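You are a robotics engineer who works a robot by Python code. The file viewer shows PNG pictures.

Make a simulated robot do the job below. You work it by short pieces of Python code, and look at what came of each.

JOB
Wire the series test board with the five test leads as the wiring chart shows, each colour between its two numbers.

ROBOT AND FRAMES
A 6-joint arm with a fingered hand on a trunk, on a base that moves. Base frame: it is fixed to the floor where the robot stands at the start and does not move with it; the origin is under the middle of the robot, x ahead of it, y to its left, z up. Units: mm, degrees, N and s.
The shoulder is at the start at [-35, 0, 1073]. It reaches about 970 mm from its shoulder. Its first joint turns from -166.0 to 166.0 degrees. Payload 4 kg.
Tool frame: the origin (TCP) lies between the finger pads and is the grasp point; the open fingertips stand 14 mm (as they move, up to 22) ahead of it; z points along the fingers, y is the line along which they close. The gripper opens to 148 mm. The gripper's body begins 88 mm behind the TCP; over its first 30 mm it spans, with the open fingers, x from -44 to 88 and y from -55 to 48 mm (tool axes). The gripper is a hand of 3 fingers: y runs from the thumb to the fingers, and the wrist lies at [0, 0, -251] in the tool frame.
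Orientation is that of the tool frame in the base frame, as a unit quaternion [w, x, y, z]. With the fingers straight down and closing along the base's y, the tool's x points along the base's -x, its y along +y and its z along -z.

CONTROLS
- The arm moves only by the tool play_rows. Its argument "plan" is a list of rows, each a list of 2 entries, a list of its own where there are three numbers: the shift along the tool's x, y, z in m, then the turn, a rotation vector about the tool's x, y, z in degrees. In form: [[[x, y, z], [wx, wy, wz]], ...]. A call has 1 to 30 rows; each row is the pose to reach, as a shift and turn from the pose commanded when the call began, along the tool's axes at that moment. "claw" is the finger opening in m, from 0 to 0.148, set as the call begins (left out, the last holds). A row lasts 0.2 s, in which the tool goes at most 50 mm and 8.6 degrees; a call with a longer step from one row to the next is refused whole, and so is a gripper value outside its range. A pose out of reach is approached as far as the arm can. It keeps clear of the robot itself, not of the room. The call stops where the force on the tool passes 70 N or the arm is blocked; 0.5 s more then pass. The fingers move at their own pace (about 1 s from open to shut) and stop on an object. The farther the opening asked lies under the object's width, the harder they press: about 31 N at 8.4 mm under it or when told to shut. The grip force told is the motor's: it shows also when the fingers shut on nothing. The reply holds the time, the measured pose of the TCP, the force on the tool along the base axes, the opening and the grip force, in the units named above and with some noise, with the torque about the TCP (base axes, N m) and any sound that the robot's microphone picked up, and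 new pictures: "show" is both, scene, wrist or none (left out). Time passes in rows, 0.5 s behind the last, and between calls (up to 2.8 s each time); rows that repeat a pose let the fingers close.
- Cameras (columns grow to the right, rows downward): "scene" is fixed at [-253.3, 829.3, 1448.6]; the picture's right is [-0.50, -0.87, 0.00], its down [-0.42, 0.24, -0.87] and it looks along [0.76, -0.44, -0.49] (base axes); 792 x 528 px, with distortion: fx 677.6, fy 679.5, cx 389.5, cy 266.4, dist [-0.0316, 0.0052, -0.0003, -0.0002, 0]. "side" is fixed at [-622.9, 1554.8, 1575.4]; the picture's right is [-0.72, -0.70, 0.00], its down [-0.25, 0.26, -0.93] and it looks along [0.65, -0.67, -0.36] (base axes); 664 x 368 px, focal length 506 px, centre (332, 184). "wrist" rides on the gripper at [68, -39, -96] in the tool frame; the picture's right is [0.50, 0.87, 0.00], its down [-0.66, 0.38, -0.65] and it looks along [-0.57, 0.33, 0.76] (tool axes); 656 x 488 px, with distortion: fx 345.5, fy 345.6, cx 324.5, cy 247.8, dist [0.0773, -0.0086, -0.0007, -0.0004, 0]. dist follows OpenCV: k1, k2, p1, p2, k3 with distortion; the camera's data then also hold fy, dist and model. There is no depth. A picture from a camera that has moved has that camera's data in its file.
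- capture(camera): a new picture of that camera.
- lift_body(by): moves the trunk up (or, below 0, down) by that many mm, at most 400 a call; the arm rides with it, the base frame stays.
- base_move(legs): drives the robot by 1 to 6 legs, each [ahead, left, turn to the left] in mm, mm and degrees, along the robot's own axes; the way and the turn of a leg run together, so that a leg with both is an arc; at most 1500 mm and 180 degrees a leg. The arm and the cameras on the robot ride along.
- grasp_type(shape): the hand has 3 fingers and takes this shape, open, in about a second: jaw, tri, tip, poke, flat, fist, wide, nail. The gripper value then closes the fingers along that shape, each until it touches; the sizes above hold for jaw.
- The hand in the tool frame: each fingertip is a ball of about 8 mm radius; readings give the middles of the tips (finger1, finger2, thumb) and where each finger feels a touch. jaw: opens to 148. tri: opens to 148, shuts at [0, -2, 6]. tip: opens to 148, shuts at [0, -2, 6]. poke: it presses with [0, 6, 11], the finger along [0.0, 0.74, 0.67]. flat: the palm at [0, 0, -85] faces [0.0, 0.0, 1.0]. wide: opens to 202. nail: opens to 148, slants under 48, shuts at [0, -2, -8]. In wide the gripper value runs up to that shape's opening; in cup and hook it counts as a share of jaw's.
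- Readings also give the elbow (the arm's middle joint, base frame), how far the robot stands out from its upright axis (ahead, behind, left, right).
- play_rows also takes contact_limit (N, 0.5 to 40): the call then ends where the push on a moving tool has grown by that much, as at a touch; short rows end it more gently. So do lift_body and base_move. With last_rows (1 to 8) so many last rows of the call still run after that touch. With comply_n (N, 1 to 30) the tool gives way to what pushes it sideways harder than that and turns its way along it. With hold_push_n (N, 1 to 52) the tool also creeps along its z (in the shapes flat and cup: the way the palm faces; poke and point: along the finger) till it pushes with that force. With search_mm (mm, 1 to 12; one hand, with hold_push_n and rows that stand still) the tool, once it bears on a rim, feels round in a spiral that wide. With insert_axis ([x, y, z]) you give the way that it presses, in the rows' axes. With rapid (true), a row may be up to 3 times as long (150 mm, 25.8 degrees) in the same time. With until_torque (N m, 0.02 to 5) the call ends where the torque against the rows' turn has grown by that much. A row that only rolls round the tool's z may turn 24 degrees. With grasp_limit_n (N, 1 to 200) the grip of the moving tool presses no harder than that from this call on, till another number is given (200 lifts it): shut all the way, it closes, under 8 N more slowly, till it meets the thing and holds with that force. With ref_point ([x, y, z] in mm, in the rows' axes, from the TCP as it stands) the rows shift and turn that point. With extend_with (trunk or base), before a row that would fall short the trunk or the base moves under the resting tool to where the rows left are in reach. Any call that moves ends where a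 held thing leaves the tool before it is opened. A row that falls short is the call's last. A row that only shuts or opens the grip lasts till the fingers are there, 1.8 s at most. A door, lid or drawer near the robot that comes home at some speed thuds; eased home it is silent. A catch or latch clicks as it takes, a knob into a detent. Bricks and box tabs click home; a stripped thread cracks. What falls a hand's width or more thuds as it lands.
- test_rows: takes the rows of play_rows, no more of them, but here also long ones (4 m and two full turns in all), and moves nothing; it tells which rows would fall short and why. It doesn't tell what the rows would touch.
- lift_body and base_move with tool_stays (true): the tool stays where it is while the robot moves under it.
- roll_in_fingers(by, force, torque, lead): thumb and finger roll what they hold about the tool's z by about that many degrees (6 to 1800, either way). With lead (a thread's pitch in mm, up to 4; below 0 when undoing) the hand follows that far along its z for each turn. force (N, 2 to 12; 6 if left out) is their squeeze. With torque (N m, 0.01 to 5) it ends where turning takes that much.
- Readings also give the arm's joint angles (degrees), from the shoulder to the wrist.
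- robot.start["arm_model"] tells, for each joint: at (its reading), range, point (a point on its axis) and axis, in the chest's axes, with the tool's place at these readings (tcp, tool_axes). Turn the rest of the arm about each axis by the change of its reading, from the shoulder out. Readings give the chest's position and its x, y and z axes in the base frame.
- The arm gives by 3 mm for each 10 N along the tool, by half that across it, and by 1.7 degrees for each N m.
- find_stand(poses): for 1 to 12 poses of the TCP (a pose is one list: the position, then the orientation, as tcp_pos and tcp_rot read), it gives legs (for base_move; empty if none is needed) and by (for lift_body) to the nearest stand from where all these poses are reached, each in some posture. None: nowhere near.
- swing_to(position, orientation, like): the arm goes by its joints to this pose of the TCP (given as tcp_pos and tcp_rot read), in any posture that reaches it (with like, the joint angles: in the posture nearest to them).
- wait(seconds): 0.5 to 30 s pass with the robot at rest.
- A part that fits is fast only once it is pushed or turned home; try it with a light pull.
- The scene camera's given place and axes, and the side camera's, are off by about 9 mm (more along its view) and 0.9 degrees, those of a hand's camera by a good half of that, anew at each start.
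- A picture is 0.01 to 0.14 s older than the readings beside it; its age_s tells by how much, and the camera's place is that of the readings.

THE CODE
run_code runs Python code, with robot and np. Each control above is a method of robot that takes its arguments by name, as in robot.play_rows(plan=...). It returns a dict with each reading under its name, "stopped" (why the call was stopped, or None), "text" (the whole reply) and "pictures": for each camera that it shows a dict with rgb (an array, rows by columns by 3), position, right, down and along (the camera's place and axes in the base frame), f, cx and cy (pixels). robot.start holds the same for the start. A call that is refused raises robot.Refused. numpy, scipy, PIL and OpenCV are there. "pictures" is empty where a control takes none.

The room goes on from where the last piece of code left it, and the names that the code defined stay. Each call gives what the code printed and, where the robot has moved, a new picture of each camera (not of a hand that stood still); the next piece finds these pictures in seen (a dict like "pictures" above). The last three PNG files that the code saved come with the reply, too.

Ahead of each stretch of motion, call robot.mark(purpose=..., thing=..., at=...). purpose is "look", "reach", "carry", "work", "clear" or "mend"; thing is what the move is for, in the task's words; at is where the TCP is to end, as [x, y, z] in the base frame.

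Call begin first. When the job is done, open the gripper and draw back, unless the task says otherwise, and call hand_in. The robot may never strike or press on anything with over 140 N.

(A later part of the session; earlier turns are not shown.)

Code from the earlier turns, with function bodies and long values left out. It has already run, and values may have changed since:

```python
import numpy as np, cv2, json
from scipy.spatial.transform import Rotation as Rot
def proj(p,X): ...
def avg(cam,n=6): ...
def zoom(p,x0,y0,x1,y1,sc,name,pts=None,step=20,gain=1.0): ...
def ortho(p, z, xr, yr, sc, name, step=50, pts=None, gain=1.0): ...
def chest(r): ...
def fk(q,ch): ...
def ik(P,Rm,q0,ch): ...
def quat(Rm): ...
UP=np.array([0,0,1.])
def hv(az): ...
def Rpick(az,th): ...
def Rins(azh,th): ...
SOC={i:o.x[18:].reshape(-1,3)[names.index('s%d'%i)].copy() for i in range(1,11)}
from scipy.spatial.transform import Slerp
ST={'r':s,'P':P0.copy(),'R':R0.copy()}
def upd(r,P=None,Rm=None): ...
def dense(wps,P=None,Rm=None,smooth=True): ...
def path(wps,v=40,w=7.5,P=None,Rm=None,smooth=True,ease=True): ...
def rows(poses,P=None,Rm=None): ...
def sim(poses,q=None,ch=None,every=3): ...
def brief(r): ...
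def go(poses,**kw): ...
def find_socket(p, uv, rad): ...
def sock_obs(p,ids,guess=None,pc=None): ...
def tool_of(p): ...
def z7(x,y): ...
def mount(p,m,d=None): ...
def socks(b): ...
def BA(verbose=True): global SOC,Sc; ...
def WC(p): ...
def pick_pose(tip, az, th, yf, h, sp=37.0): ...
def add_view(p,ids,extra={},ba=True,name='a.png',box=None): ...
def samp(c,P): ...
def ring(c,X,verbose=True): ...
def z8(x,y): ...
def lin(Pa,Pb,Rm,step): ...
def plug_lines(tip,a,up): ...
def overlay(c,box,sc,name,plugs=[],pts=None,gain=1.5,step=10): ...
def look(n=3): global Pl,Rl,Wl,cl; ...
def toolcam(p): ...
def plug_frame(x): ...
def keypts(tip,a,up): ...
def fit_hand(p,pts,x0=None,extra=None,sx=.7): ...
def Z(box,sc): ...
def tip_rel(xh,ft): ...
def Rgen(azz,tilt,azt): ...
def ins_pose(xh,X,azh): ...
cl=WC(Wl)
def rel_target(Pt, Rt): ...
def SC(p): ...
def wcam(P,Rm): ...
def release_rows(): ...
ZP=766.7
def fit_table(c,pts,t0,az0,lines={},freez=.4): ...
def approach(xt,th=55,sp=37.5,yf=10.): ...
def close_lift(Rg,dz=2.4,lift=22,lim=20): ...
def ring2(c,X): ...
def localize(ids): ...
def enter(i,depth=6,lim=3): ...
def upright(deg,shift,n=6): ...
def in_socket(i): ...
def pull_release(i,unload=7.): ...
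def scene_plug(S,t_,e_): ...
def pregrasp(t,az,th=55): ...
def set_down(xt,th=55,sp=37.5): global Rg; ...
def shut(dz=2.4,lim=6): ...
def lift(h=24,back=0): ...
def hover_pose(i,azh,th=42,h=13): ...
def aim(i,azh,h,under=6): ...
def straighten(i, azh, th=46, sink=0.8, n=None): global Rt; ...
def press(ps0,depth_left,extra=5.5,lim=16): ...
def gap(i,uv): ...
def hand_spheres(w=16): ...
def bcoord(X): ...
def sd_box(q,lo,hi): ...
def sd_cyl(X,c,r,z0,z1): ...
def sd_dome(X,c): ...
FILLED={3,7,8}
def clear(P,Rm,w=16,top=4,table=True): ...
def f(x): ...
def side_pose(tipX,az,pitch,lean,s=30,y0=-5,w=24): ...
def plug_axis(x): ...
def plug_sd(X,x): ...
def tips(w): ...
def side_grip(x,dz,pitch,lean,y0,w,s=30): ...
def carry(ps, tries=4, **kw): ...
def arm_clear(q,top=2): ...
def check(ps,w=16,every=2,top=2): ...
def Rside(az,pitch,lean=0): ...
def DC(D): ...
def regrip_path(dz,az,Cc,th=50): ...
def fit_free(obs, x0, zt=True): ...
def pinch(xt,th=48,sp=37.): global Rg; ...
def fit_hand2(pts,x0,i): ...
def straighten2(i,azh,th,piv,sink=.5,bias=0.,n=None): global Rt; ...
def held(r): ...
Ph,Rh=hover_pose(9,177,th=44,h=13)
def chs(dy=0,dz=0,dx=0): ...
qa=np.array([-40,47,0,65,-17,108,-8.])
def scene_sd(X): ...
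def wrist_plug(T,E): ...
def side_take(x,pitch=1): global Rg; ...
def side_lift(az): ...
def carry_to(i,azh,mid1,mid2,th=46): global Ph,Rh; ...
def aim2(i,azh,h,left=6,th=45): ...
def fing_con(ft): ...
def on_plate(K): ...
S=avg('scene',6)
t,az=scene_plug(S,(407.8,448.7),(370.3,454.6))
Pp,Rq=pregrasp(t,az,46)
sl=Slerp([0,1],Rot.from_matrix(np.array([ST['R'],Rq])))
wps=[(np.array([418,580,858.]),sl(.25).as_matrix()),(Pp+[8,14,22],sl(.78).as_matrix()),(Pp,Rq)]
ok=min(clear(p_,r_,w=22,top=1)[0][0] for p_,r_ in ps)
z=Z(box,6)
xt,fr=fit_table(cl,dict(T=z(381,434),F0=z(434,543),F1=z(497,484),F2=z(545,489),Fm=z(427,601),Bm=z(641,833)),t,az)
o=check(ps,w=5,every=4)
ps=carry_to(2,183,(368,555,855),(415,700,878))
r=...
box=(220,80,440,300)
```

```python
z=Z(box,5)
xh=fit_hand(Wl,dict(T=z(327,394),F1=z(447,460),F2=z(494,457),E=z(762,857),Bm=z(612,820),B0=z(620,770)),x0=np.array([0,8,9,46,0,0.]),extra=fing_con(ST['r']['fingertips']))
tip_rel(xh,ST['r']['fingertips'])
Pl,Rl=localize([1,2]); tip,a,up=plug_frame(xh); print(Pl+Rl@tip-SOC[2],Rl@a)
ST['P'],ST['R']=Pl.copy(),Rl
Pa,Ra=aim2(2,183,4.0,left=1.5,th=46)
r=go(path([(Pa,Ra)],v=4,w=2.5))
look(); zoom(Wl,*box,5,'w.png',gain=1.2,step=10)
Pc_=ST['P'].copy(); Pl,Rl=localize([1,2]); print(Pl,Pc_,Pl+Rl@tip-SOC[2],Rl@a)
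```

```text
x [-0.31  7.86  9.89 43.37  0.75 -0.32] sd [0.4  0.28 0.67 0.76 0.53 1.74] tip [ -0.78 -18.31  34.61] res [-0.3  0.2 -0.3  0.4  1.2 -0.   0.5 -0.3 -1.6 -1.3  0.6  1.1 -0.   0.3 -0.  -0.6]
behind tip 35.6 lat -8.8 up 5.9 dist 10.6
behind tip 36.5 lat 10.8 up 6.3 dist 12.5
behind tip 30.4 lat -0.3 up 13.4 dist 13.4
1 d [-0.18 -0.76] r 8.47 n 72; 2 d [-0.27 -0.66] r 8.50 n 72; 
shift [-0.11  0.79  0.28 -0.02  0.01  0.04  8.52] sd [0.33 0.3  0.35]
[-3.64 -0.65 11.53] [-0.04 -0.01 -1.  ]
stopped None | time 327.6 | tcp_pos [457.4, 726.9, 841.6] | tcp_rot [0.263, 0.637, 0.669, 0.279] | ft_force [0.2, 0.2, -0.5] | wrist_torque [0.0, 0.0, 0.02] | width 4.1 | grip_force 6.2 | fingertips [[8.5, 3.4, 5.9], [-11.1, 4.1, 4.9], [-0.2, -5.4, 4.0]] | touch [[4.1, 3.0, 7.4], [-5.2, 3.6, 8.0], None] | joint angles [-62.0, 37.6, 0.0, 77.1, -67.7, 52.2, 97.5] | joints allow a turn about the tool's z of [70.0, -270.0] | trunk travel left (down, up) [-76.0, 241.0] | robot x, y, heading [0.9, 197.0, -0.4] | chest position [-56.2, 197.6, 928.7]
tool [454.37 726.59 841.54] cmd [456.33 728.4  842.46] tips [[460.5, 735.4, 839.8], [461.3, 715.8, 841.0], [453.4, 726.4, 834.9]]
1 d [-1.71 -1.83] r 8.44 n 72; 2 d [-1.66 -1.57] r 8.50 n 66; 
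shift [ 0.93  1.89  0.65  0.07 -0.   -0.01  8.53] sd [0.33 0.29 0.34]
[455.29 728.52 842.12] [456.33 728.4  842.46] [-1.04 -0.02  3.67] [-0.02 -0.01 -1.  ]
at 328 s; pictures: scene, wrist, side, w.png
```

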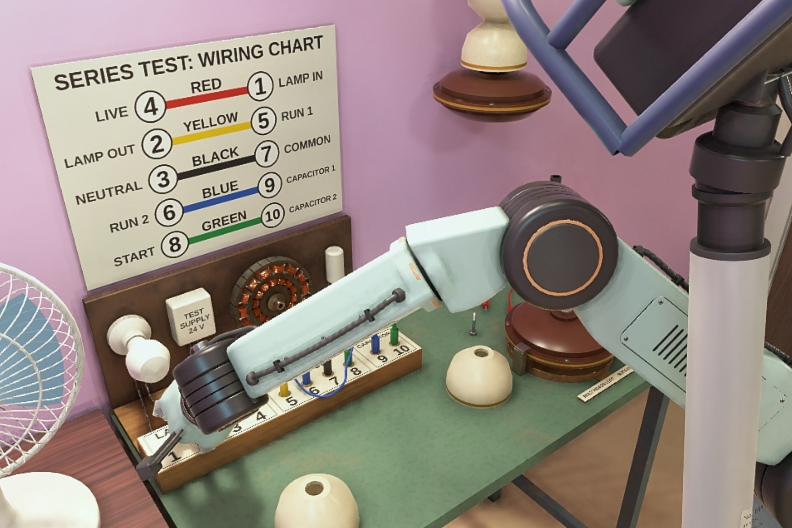

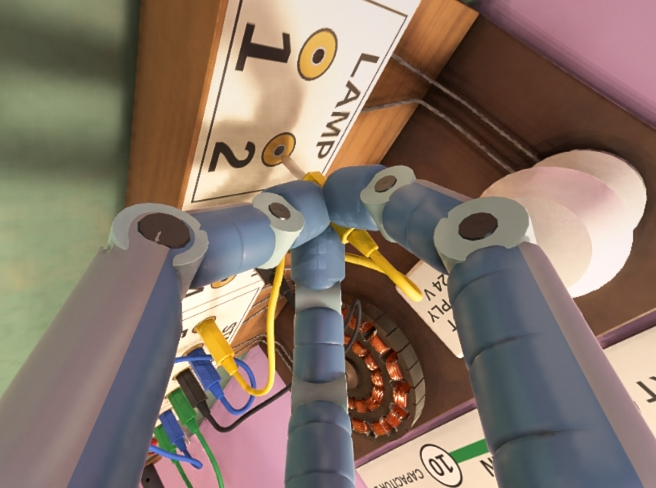

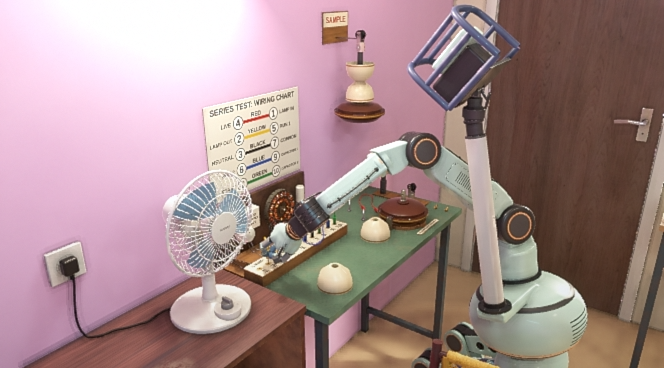

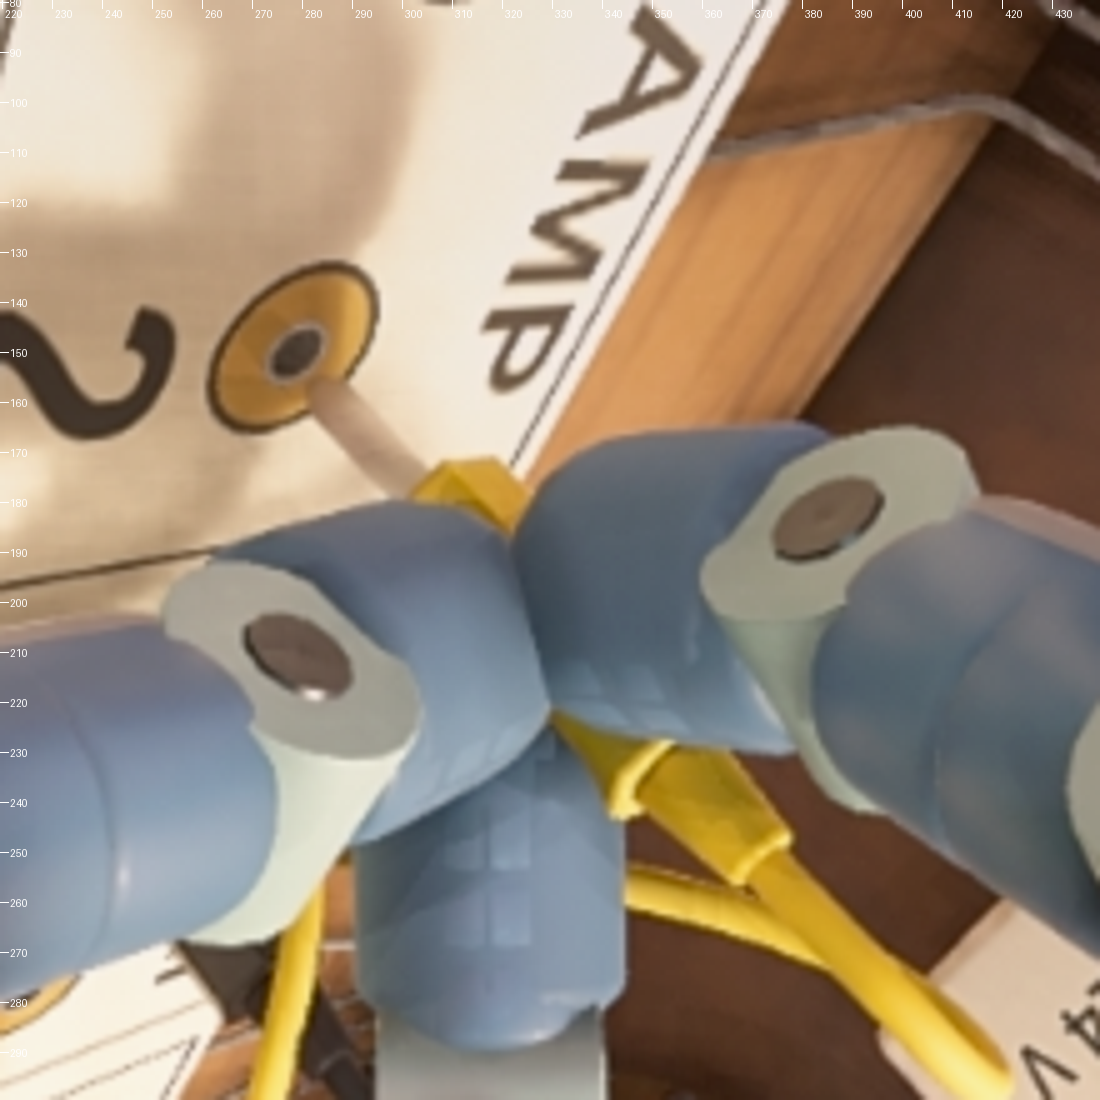

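```python
import inspect
ST['P'],ST['R']=Pl.copy(),Rl
robot.mark(purpose='work',thing='yellow plug into socket 2',at=(Pl+[1,0,-21]).tolist())
r=enter(2,depth=5.5,lim=3)
ft=look()
zoom(Wl,box,5,'z.png') if False else None
```

```text
stopped None | time 330.1 | tcp_pos [457.7, 725.3, 833.4] | tcp_rot [0.264, 0.637, 0.668, 0.279] | ft_force [-0.1, 0.8, 2.0] | wrist_torque [0.01, -0.01, -0.03] | width 4.1 | grip_force 5.7 | fingertips [[8.6, 4.5, 6.4], [-11.1, 4.1, 4.9], [-0.2, -5.4, 4.0]] | touch [[4.0, 4.0, 7.8], [-5.2, 3.7, 8.0], None] | joint angles [-61.7, 38.3, 0.0, 77.3, -68.5, 51.6, 98.4] | joints allow a turn about the tool's z of [70.0, -270.0] | trunk travel left (down, up) [-76.0, 241.0] | robot x, y, heading [0.9, 197.0, -0.4] | chest position [-56.3, 197.5, 928.7]
tool [457.26 726.35 831.46] cmd [456.33 728.54 832.96] tips [[464.5, 735.3, 830.2], [464.2, 715.6, 830.9], [456.3, 726.1, 824.8]]
at 330 s; pictures: scene, wrist, side
```

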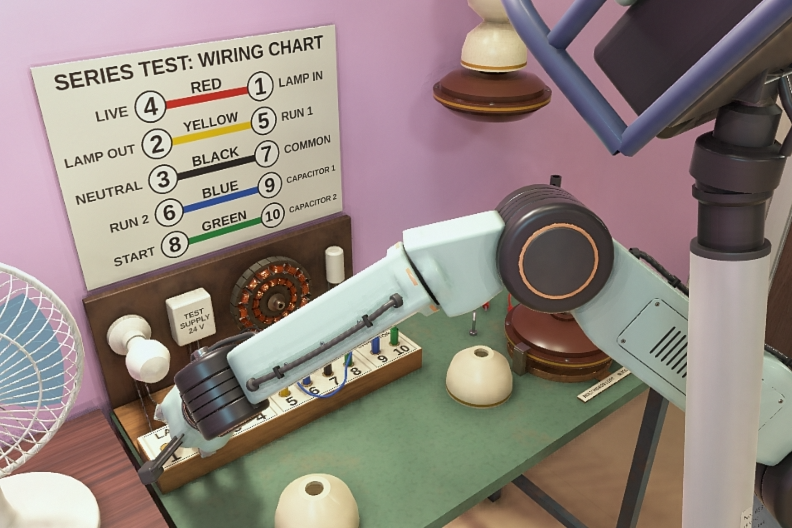

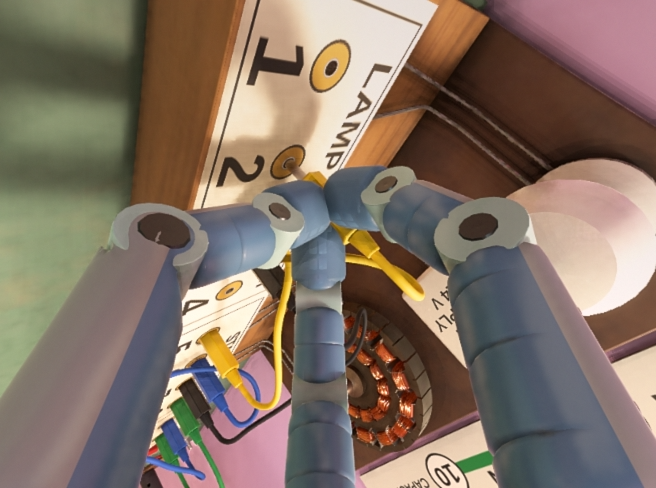

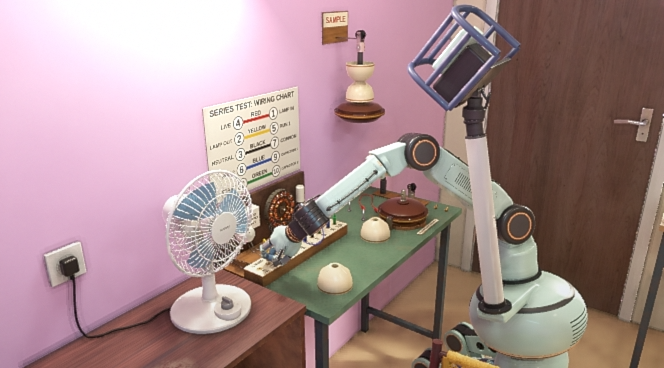

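```python
Pl,Rl=localize([1,2])
print(Pl)
zoom(Wl,*box,5,'z.png')
```

```text
1 d [-3.2  -1.06] r 8.25 n 72; 2 d [-3.39  0.03] r 8.26 n 66; 
shift [ 0.22  1.63  2.22 -0.01 -0.01  0.02  8.52] sd [0.31 0.27 0.32]
[457.51 728.01 833.7 ]
at 330 s; pictures: z.png
```

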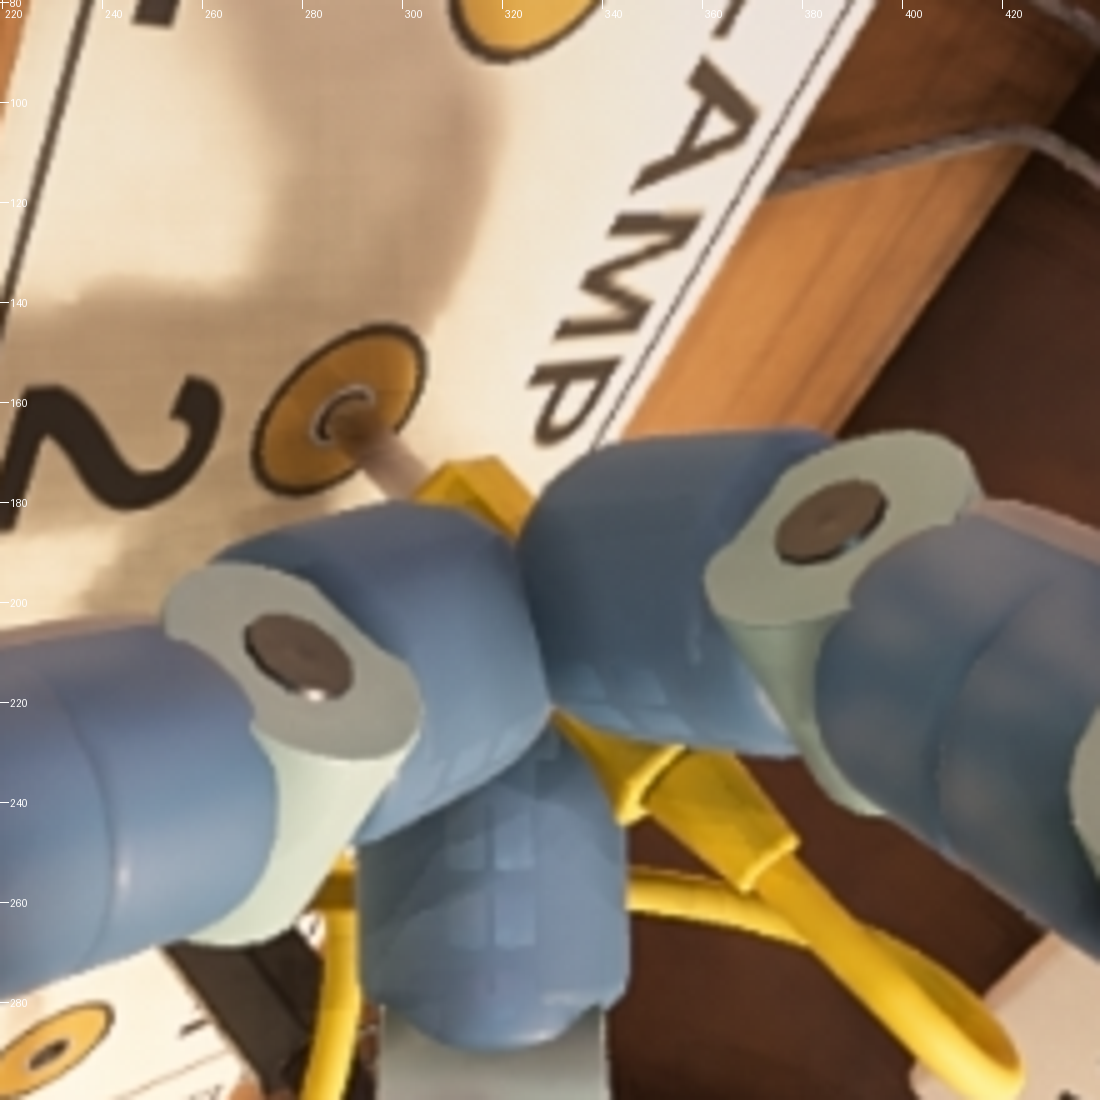

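```python
z=Z(box,5)
pts={'F1':z(447,460),'F2':z(496,457),'E':z(771,862),'Bm':z(622,822),'B0':z(631,775)}
xh=fit_hand(Wl,pts,xh,extra=in_socket(2))
tip,a,up=plug_frame(xh); d=Pl+Rl@tip-SOC[2]; print('tip rel',d,'axis',Rl@a)
tip_rel(xh,ST['r']['fingertips'])
K=keypts(*plug_frame(xh)); zoom(Wl,*box,5,'z.png',pts=proj(toolcam(Wl),np.array([K[k] for k in K])))
ST['P'],ST['R']=Pl.copy(),Rl
ps=straighten2(2,183,45,xh[:3],sink=.8,n=2)
```

```text
x [ 0.07  8.12  9.27 41.46  0.39 -0.07] sd [0.43 0.28 0.7  1.2  0.8  1.81] tip [ -0.18 -18.85  33.11] res [ 0.4  1.   0.7  0.1  0.9 -1.1 -2.2 -0.8  0.3  1.   0.5  0.1 -0.  -0.3  0.1]
tip rel [-0.37  0.03 -4.11] axis [-0.06 -0.01 -1.  ]
behind tip 35.2 lat -8.5 up 4.5 dist 9.7
behind tip 35.8 lat 11.2 up 6.0 dist 12.7
behind tip 29.4 lat 0.2 up 12.9 dist 12.9
shift [-1.8  -0.24 -0.8 ] turn 0.30169263618552067
at 330 s; pictures: z.png
```

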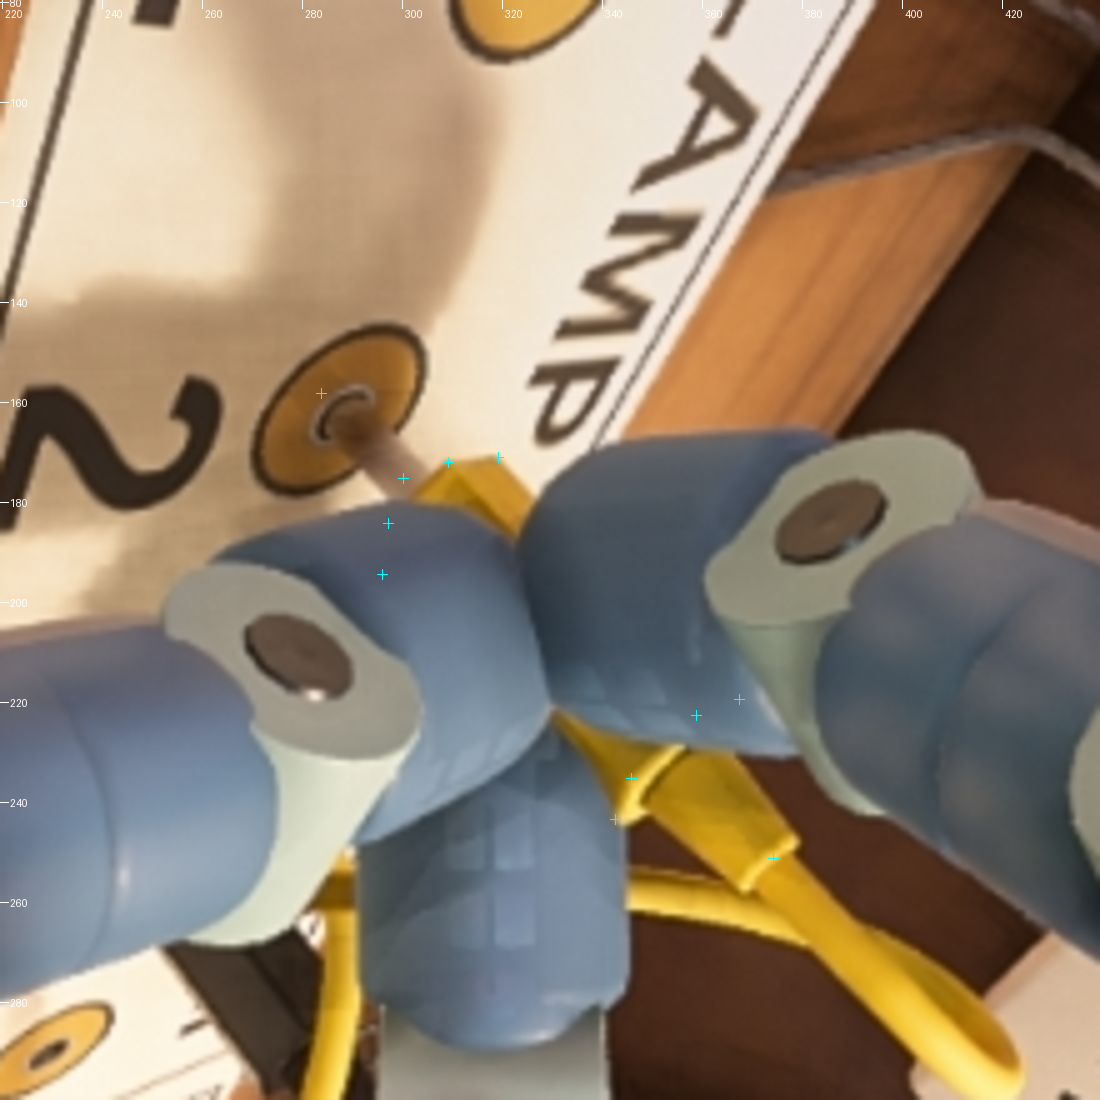

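```python
robot.mark(purpose='work',thing='press yellow plug home in socket 2',at=(Pl+[-1.8,0,-12.5]).tolist())
r=press(ps,16.4+d[2]-.8,extra=7,lim=15)
print(r['text'])
ft=look(); zoom(Wl,*box,5,'z.png')
```

```text
stopped None | time 334.8 | tcp_pos [456.7, 725.9, 820.0] | tcp_rot [0.266, 0.633, 0.671, 0.281] | ft_force [1.5, 0.3, 12.1] | wrist_torque [0.0, -0.21, 0.0] | width 3.6 | grip_force 19.8 | fingertips [[8.8, 4.7, 5.2], [-9.2, 4.9, 5.6], [0.0, -1.1, 1.7]] | touch [[5.2, 6.0, 9.4], [-4.7, 5.4, 9.3], None] | joint angles [-61.6, 39.2, 0.0, 78.4, -70.5, 50.8, 100.6] | joints allow a turn about the tool's z of [70.0, -270.0] | trunk travel left (down, up) [-76.0, 241.0] | robot x, y, heading [0.9, 197.0, -0.4] | chest position [-56.7, 197.0, 928.7] | heard snap
time: 334.8
tcp_pos: [456.7, 725.9, 820.0]
tcp_rot: [0.266, 0.633, 0.671, 0.281]
ft_force: [1.5, 0.3, 12.1]
wrist_torque: [0.0, -0.21, 0.0]
width: 3.6
grip_force: 19.8
shape: jaw
fingertips: [[8.8, 4.7, 5.2], [-9.2, 4.9, 5.6], [0.0, -1.1, 1.7]]
touch: [[5.2, 6.0, 9.4], [-4.7, 5.4, 9.3], -]
joint angles: [-61.6, 39.2, 0.0, 78.4, -70.5, 50.8, 100.6]
elbow: [155.3, 432.2, 1151.1]
joints allow a turn about the tool's z of: [70.0, -270.0]
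trunk travel left (down, up): [-76.0, 241.0]
robot x, y, heading: [0.9, 197.0, -0.4]
stands out: [476.0, 317.0, 616.0, 260.0]
chest position: [-56.7, 197.0, 928.7]
chest axes: [[0.9742, -0.0013, -0.2258], [0.0015, 1.0, 0.0007], [0.2258, -0.001, 0.9742]]
heard: snap
tool [454.52 726.6  819.54] cmd [456.7 725.9 820. ] tips [[461.0, 735.8, 819.2], [462.5, 717.8, 819.1], [455.0, 726.6, 817.6]]
at 335 s; pictures: scene, wrist, side, z.png
```

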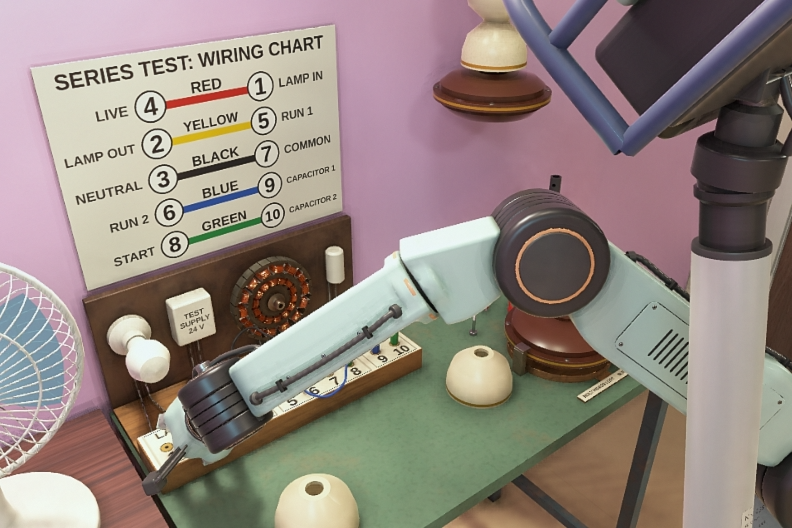

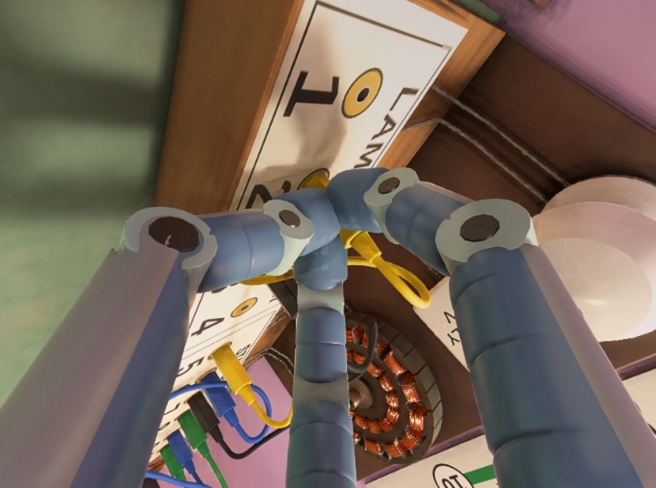

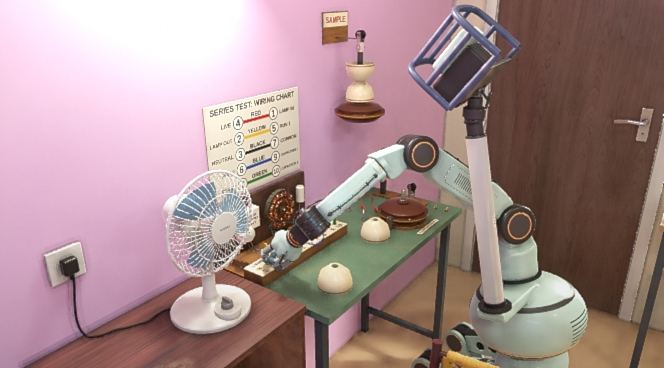

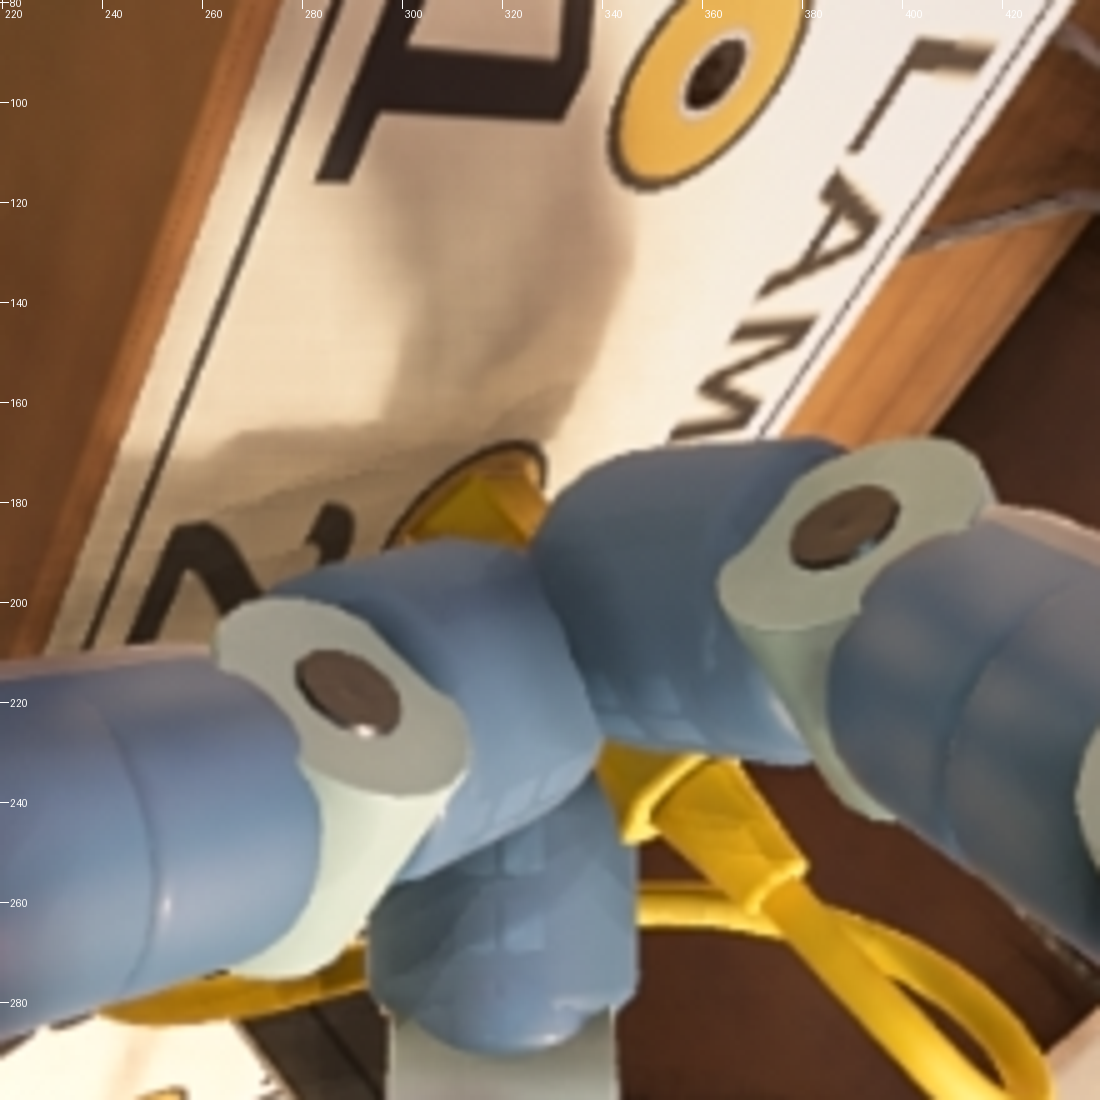

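```python
r=pull_release(2,unload=8.8)
FILLED.add(2)
ft=look(); zoom(Wl,160,40,480,360,3,'z.png')
```

```text
stopped None | time 336.1 | tcp_pos [457.6, 726.4, 821.4] | tcp_rot [0.263, 0.635, 0.672, 0.276] | ft_force [1.3, 0.4, 0.1] | wrist_torque [0.0, -0.04, -0.01] | width 3.6 | grip_force 20.1 | fingertips [[8.7, 4.0, 4.6], [-9.1, 2.8, 5.3], [0.4, -2.1, 1.9]] | joint angles [-61.5, 39.0, 0.0, 78.0, -69.4, 50.9, 99.3] | joints allow a turn about the tool's z of [70.0, -270.0] | trunk travel left (down, up) [-76.0, 241.0] | robot x, y, heading [0.9, 197.0, -0.4] | chest position [-56.1, 197.7, 928.7]
stopped None | time 337.5 | tcp_pos [431.0, 724.8, 847.9] | tcp_rot [0.264, 0.634, 0.673, 0.277] | ft_force [0.6, 0.7, -0.2] | wrist_torque [-0.02, -0.06, 0.03] | width 8.1 | grip_force 0.2 | fingertips [[10.3, 6.1, 5.9], [-10.6, 6.1, 6.4], [-0.6, -12.2, 6.2]] | joint angles [-64.3, 35.4, 0.0, 81.0, -68.4, 53.4, 99.8] | joints allow a turn about the tool's z of [70.0, -270.0] | trunk travel left (down, up) [-76.0, 241.0] | robot x, y, heading [0.9, 197.0, -0.4] | chest position [-56.2, 197.6, 928.7]
tool [429.24 724.84 847.31] cmd [431.64 725.04 846.4 ] tips [[437.1, 735.6, 847.4], [438.7, 714.8, 847.1], [425.0, 724.0, 834.3]]
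at 337 s; pictures: scene, wrist, side, z.png
```

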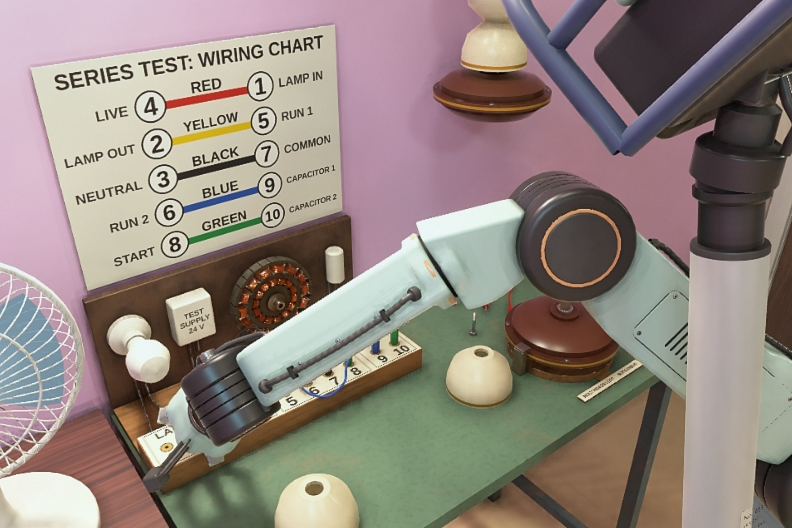

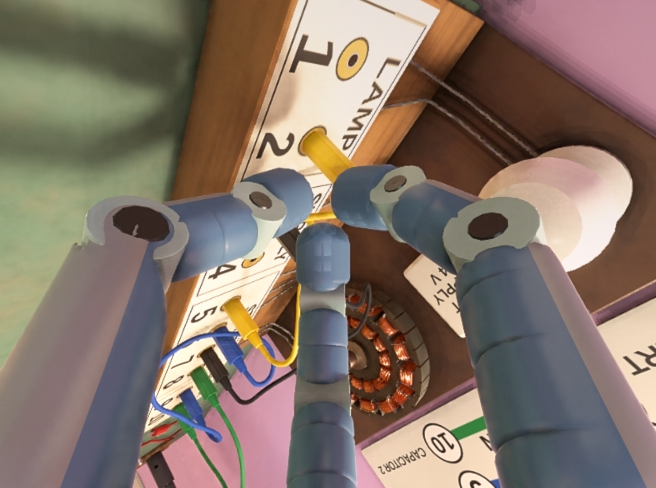

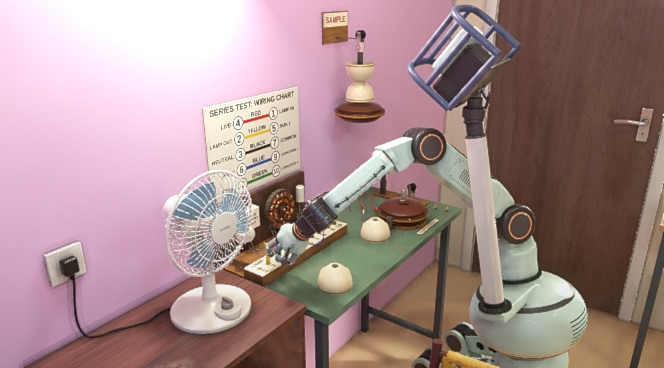

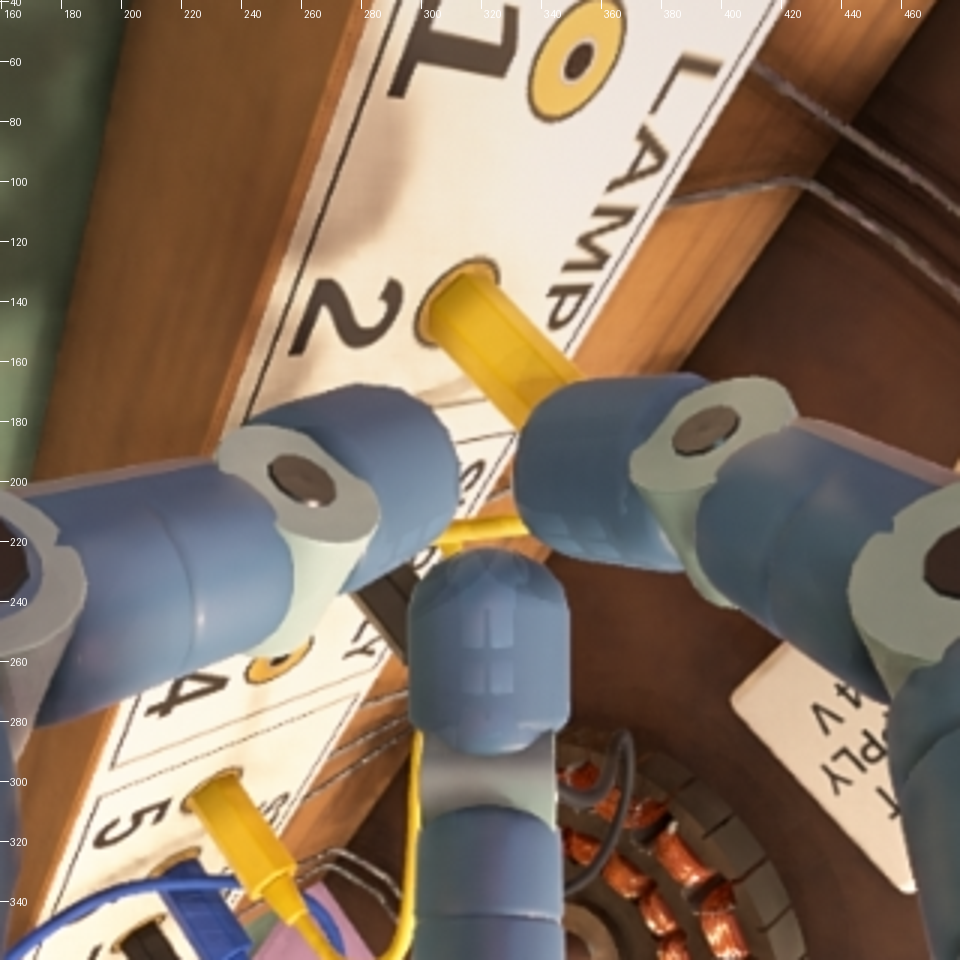

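```python
Sold=S
S=avg('scene',4); D=avg('side',4)
zoom(S,420,240,600,420,6,'s.png'); zoom(Sold,420,240,600,420,6,'s0.png'); zoom(D,330,160,450,260,8,'d.png')
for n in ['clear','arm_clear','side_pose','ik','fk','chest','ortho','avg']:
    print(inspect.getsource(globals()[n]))
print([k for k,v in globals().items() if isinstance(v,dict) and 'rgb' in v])
```

```text
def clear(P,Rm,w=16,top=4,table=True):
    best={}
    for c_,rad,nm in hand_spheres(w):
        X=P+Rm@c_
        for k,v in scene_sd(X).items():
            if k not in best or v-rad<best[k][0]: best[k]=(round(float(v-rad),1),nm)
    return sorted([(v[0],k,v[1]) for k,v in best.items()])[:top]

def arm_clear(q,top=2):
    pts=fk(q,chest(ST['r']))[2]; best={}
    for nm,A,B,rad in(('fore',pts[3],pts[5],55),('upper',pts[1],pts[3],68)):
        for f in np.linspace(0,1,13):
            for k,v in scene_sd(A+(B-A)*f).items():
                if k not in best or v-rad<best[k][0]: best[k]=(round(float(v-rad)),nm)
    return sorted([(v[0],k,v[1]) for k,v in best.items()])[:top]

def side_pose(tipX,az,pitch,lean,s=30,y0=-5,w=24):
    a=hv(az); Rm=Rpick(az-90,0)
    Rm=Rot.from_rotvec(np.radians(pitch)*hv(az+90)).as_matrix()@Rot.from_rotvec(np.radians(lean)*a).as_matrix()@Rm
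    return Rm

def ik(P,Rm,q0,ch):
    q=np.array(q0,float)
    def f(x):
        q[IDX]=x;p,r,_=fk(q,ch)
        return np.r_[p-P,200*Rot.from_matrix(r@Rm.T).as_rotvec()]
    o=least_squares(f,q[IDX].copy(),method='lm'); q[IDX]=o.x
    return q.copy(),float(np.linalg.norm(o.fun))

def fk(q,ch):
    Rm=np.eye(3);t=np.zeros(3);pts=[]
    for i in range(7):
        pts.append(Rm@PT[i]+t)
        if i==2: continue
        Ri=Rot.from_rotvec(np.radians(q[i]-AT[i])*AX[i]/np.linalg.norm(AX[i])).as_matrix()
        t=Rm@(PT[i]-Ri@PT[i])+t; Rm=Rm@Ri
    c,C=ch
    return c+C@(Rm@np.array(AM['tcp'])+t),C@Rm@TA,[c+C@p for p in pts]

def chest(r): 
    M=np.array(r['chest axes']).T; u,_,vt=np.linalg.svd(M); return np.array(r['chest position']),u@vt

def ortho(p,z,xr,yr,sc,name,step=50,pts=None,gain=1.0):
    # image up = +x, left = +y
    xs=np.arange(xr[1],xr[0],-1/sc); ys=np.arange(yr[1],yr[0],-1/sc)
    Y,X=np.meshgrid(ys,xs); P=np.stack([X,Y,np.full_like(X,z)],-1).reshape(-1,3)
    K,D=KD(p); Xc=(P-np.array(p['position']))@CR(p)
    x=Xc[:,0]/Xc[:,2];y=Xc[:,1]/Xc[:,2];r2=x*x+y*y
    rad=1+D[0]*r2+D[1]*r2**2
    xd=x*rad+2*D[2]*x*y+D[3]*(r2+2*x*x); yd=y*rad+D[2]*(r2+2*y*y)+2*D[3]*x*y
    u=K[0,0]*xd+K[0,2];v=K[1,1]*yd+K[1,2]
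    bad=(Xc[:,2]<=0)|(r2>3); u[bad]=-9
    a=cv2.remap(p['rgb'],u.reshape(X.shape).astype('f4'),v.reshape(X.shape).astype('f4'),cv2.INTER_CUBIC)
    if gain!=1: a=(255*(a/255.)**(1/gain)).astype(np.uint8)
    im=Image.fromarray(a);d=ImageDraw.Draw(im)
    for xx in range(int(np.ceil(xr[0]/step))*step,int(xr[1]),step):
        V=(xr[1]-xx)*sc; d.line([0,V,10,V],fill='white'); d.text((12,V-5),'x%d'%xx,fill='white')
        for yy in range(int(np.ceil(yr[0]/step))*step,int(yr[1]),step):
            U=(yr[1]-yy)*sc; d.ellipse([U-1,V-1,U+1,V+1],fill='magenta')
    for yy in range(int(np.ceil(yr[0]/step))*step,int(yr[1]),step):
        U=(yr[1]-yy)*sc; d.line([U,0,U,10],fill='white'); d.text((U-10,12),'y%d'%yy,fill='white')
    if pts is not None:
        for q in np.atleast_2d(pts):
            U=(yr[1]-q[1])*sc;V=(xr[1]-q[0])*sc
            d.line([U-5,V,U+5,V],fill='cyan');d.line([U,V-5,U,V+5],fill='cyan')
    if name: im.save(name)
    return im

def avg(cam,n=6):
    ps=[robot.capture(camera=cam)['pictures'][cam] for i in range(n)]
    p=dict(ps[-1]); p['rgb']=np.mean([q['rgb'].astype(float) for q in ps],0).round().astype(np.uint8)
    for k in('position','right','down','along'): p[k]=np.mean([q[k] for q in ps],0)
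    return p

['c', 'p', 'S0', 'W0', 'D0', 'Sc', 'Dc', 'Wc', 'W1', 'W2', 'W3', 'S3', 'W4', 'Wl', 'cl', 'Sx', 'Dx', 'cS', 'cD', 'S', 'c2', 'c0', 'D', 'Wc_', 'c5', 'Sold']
at 337 s; pictures: s.png, s0.png, d.png
```

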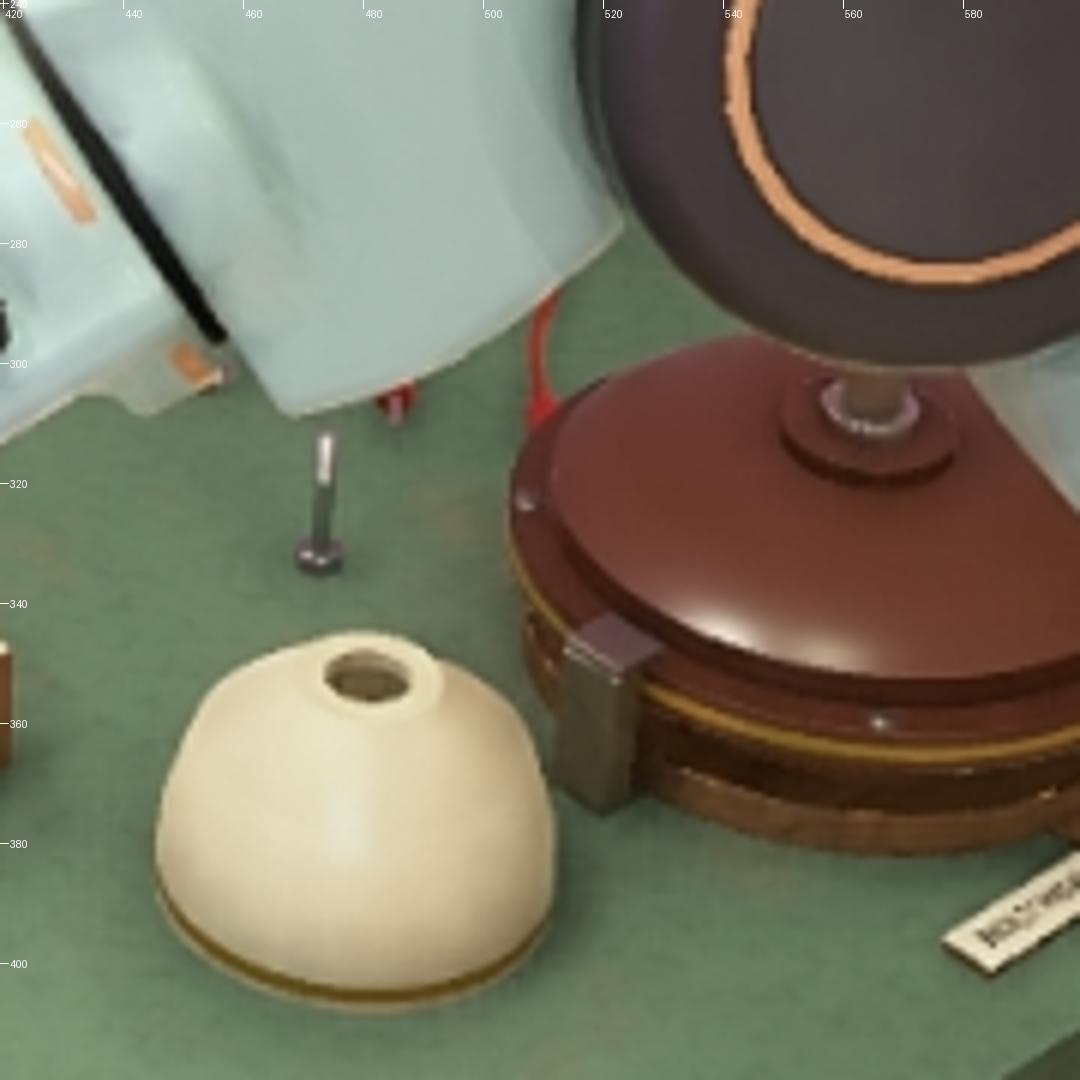

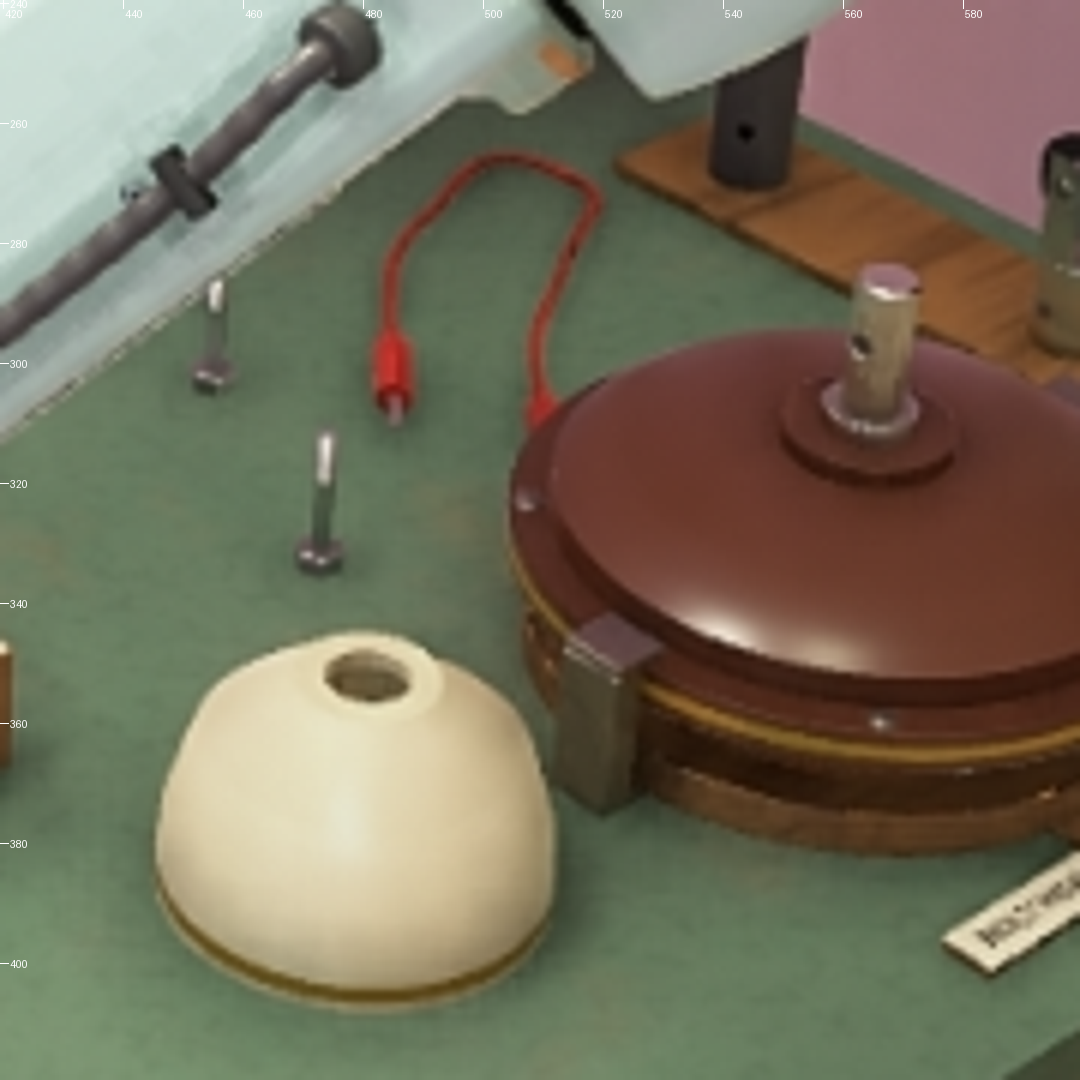

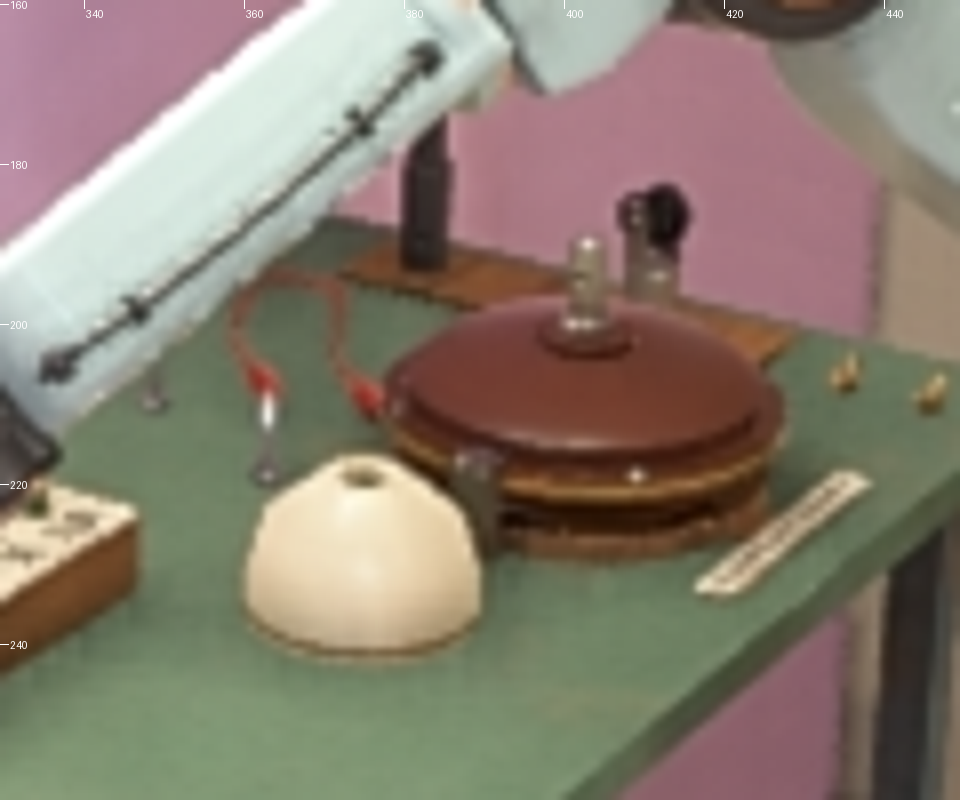

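```python
ortho(SC(Sold),ZP,(440,760),(-60,300),3,'o.png')
zoom(Sold,470,280,520,325,20,'s.png',step=5)
```

```text
at 337 s; pictures: o.png, s.png
```

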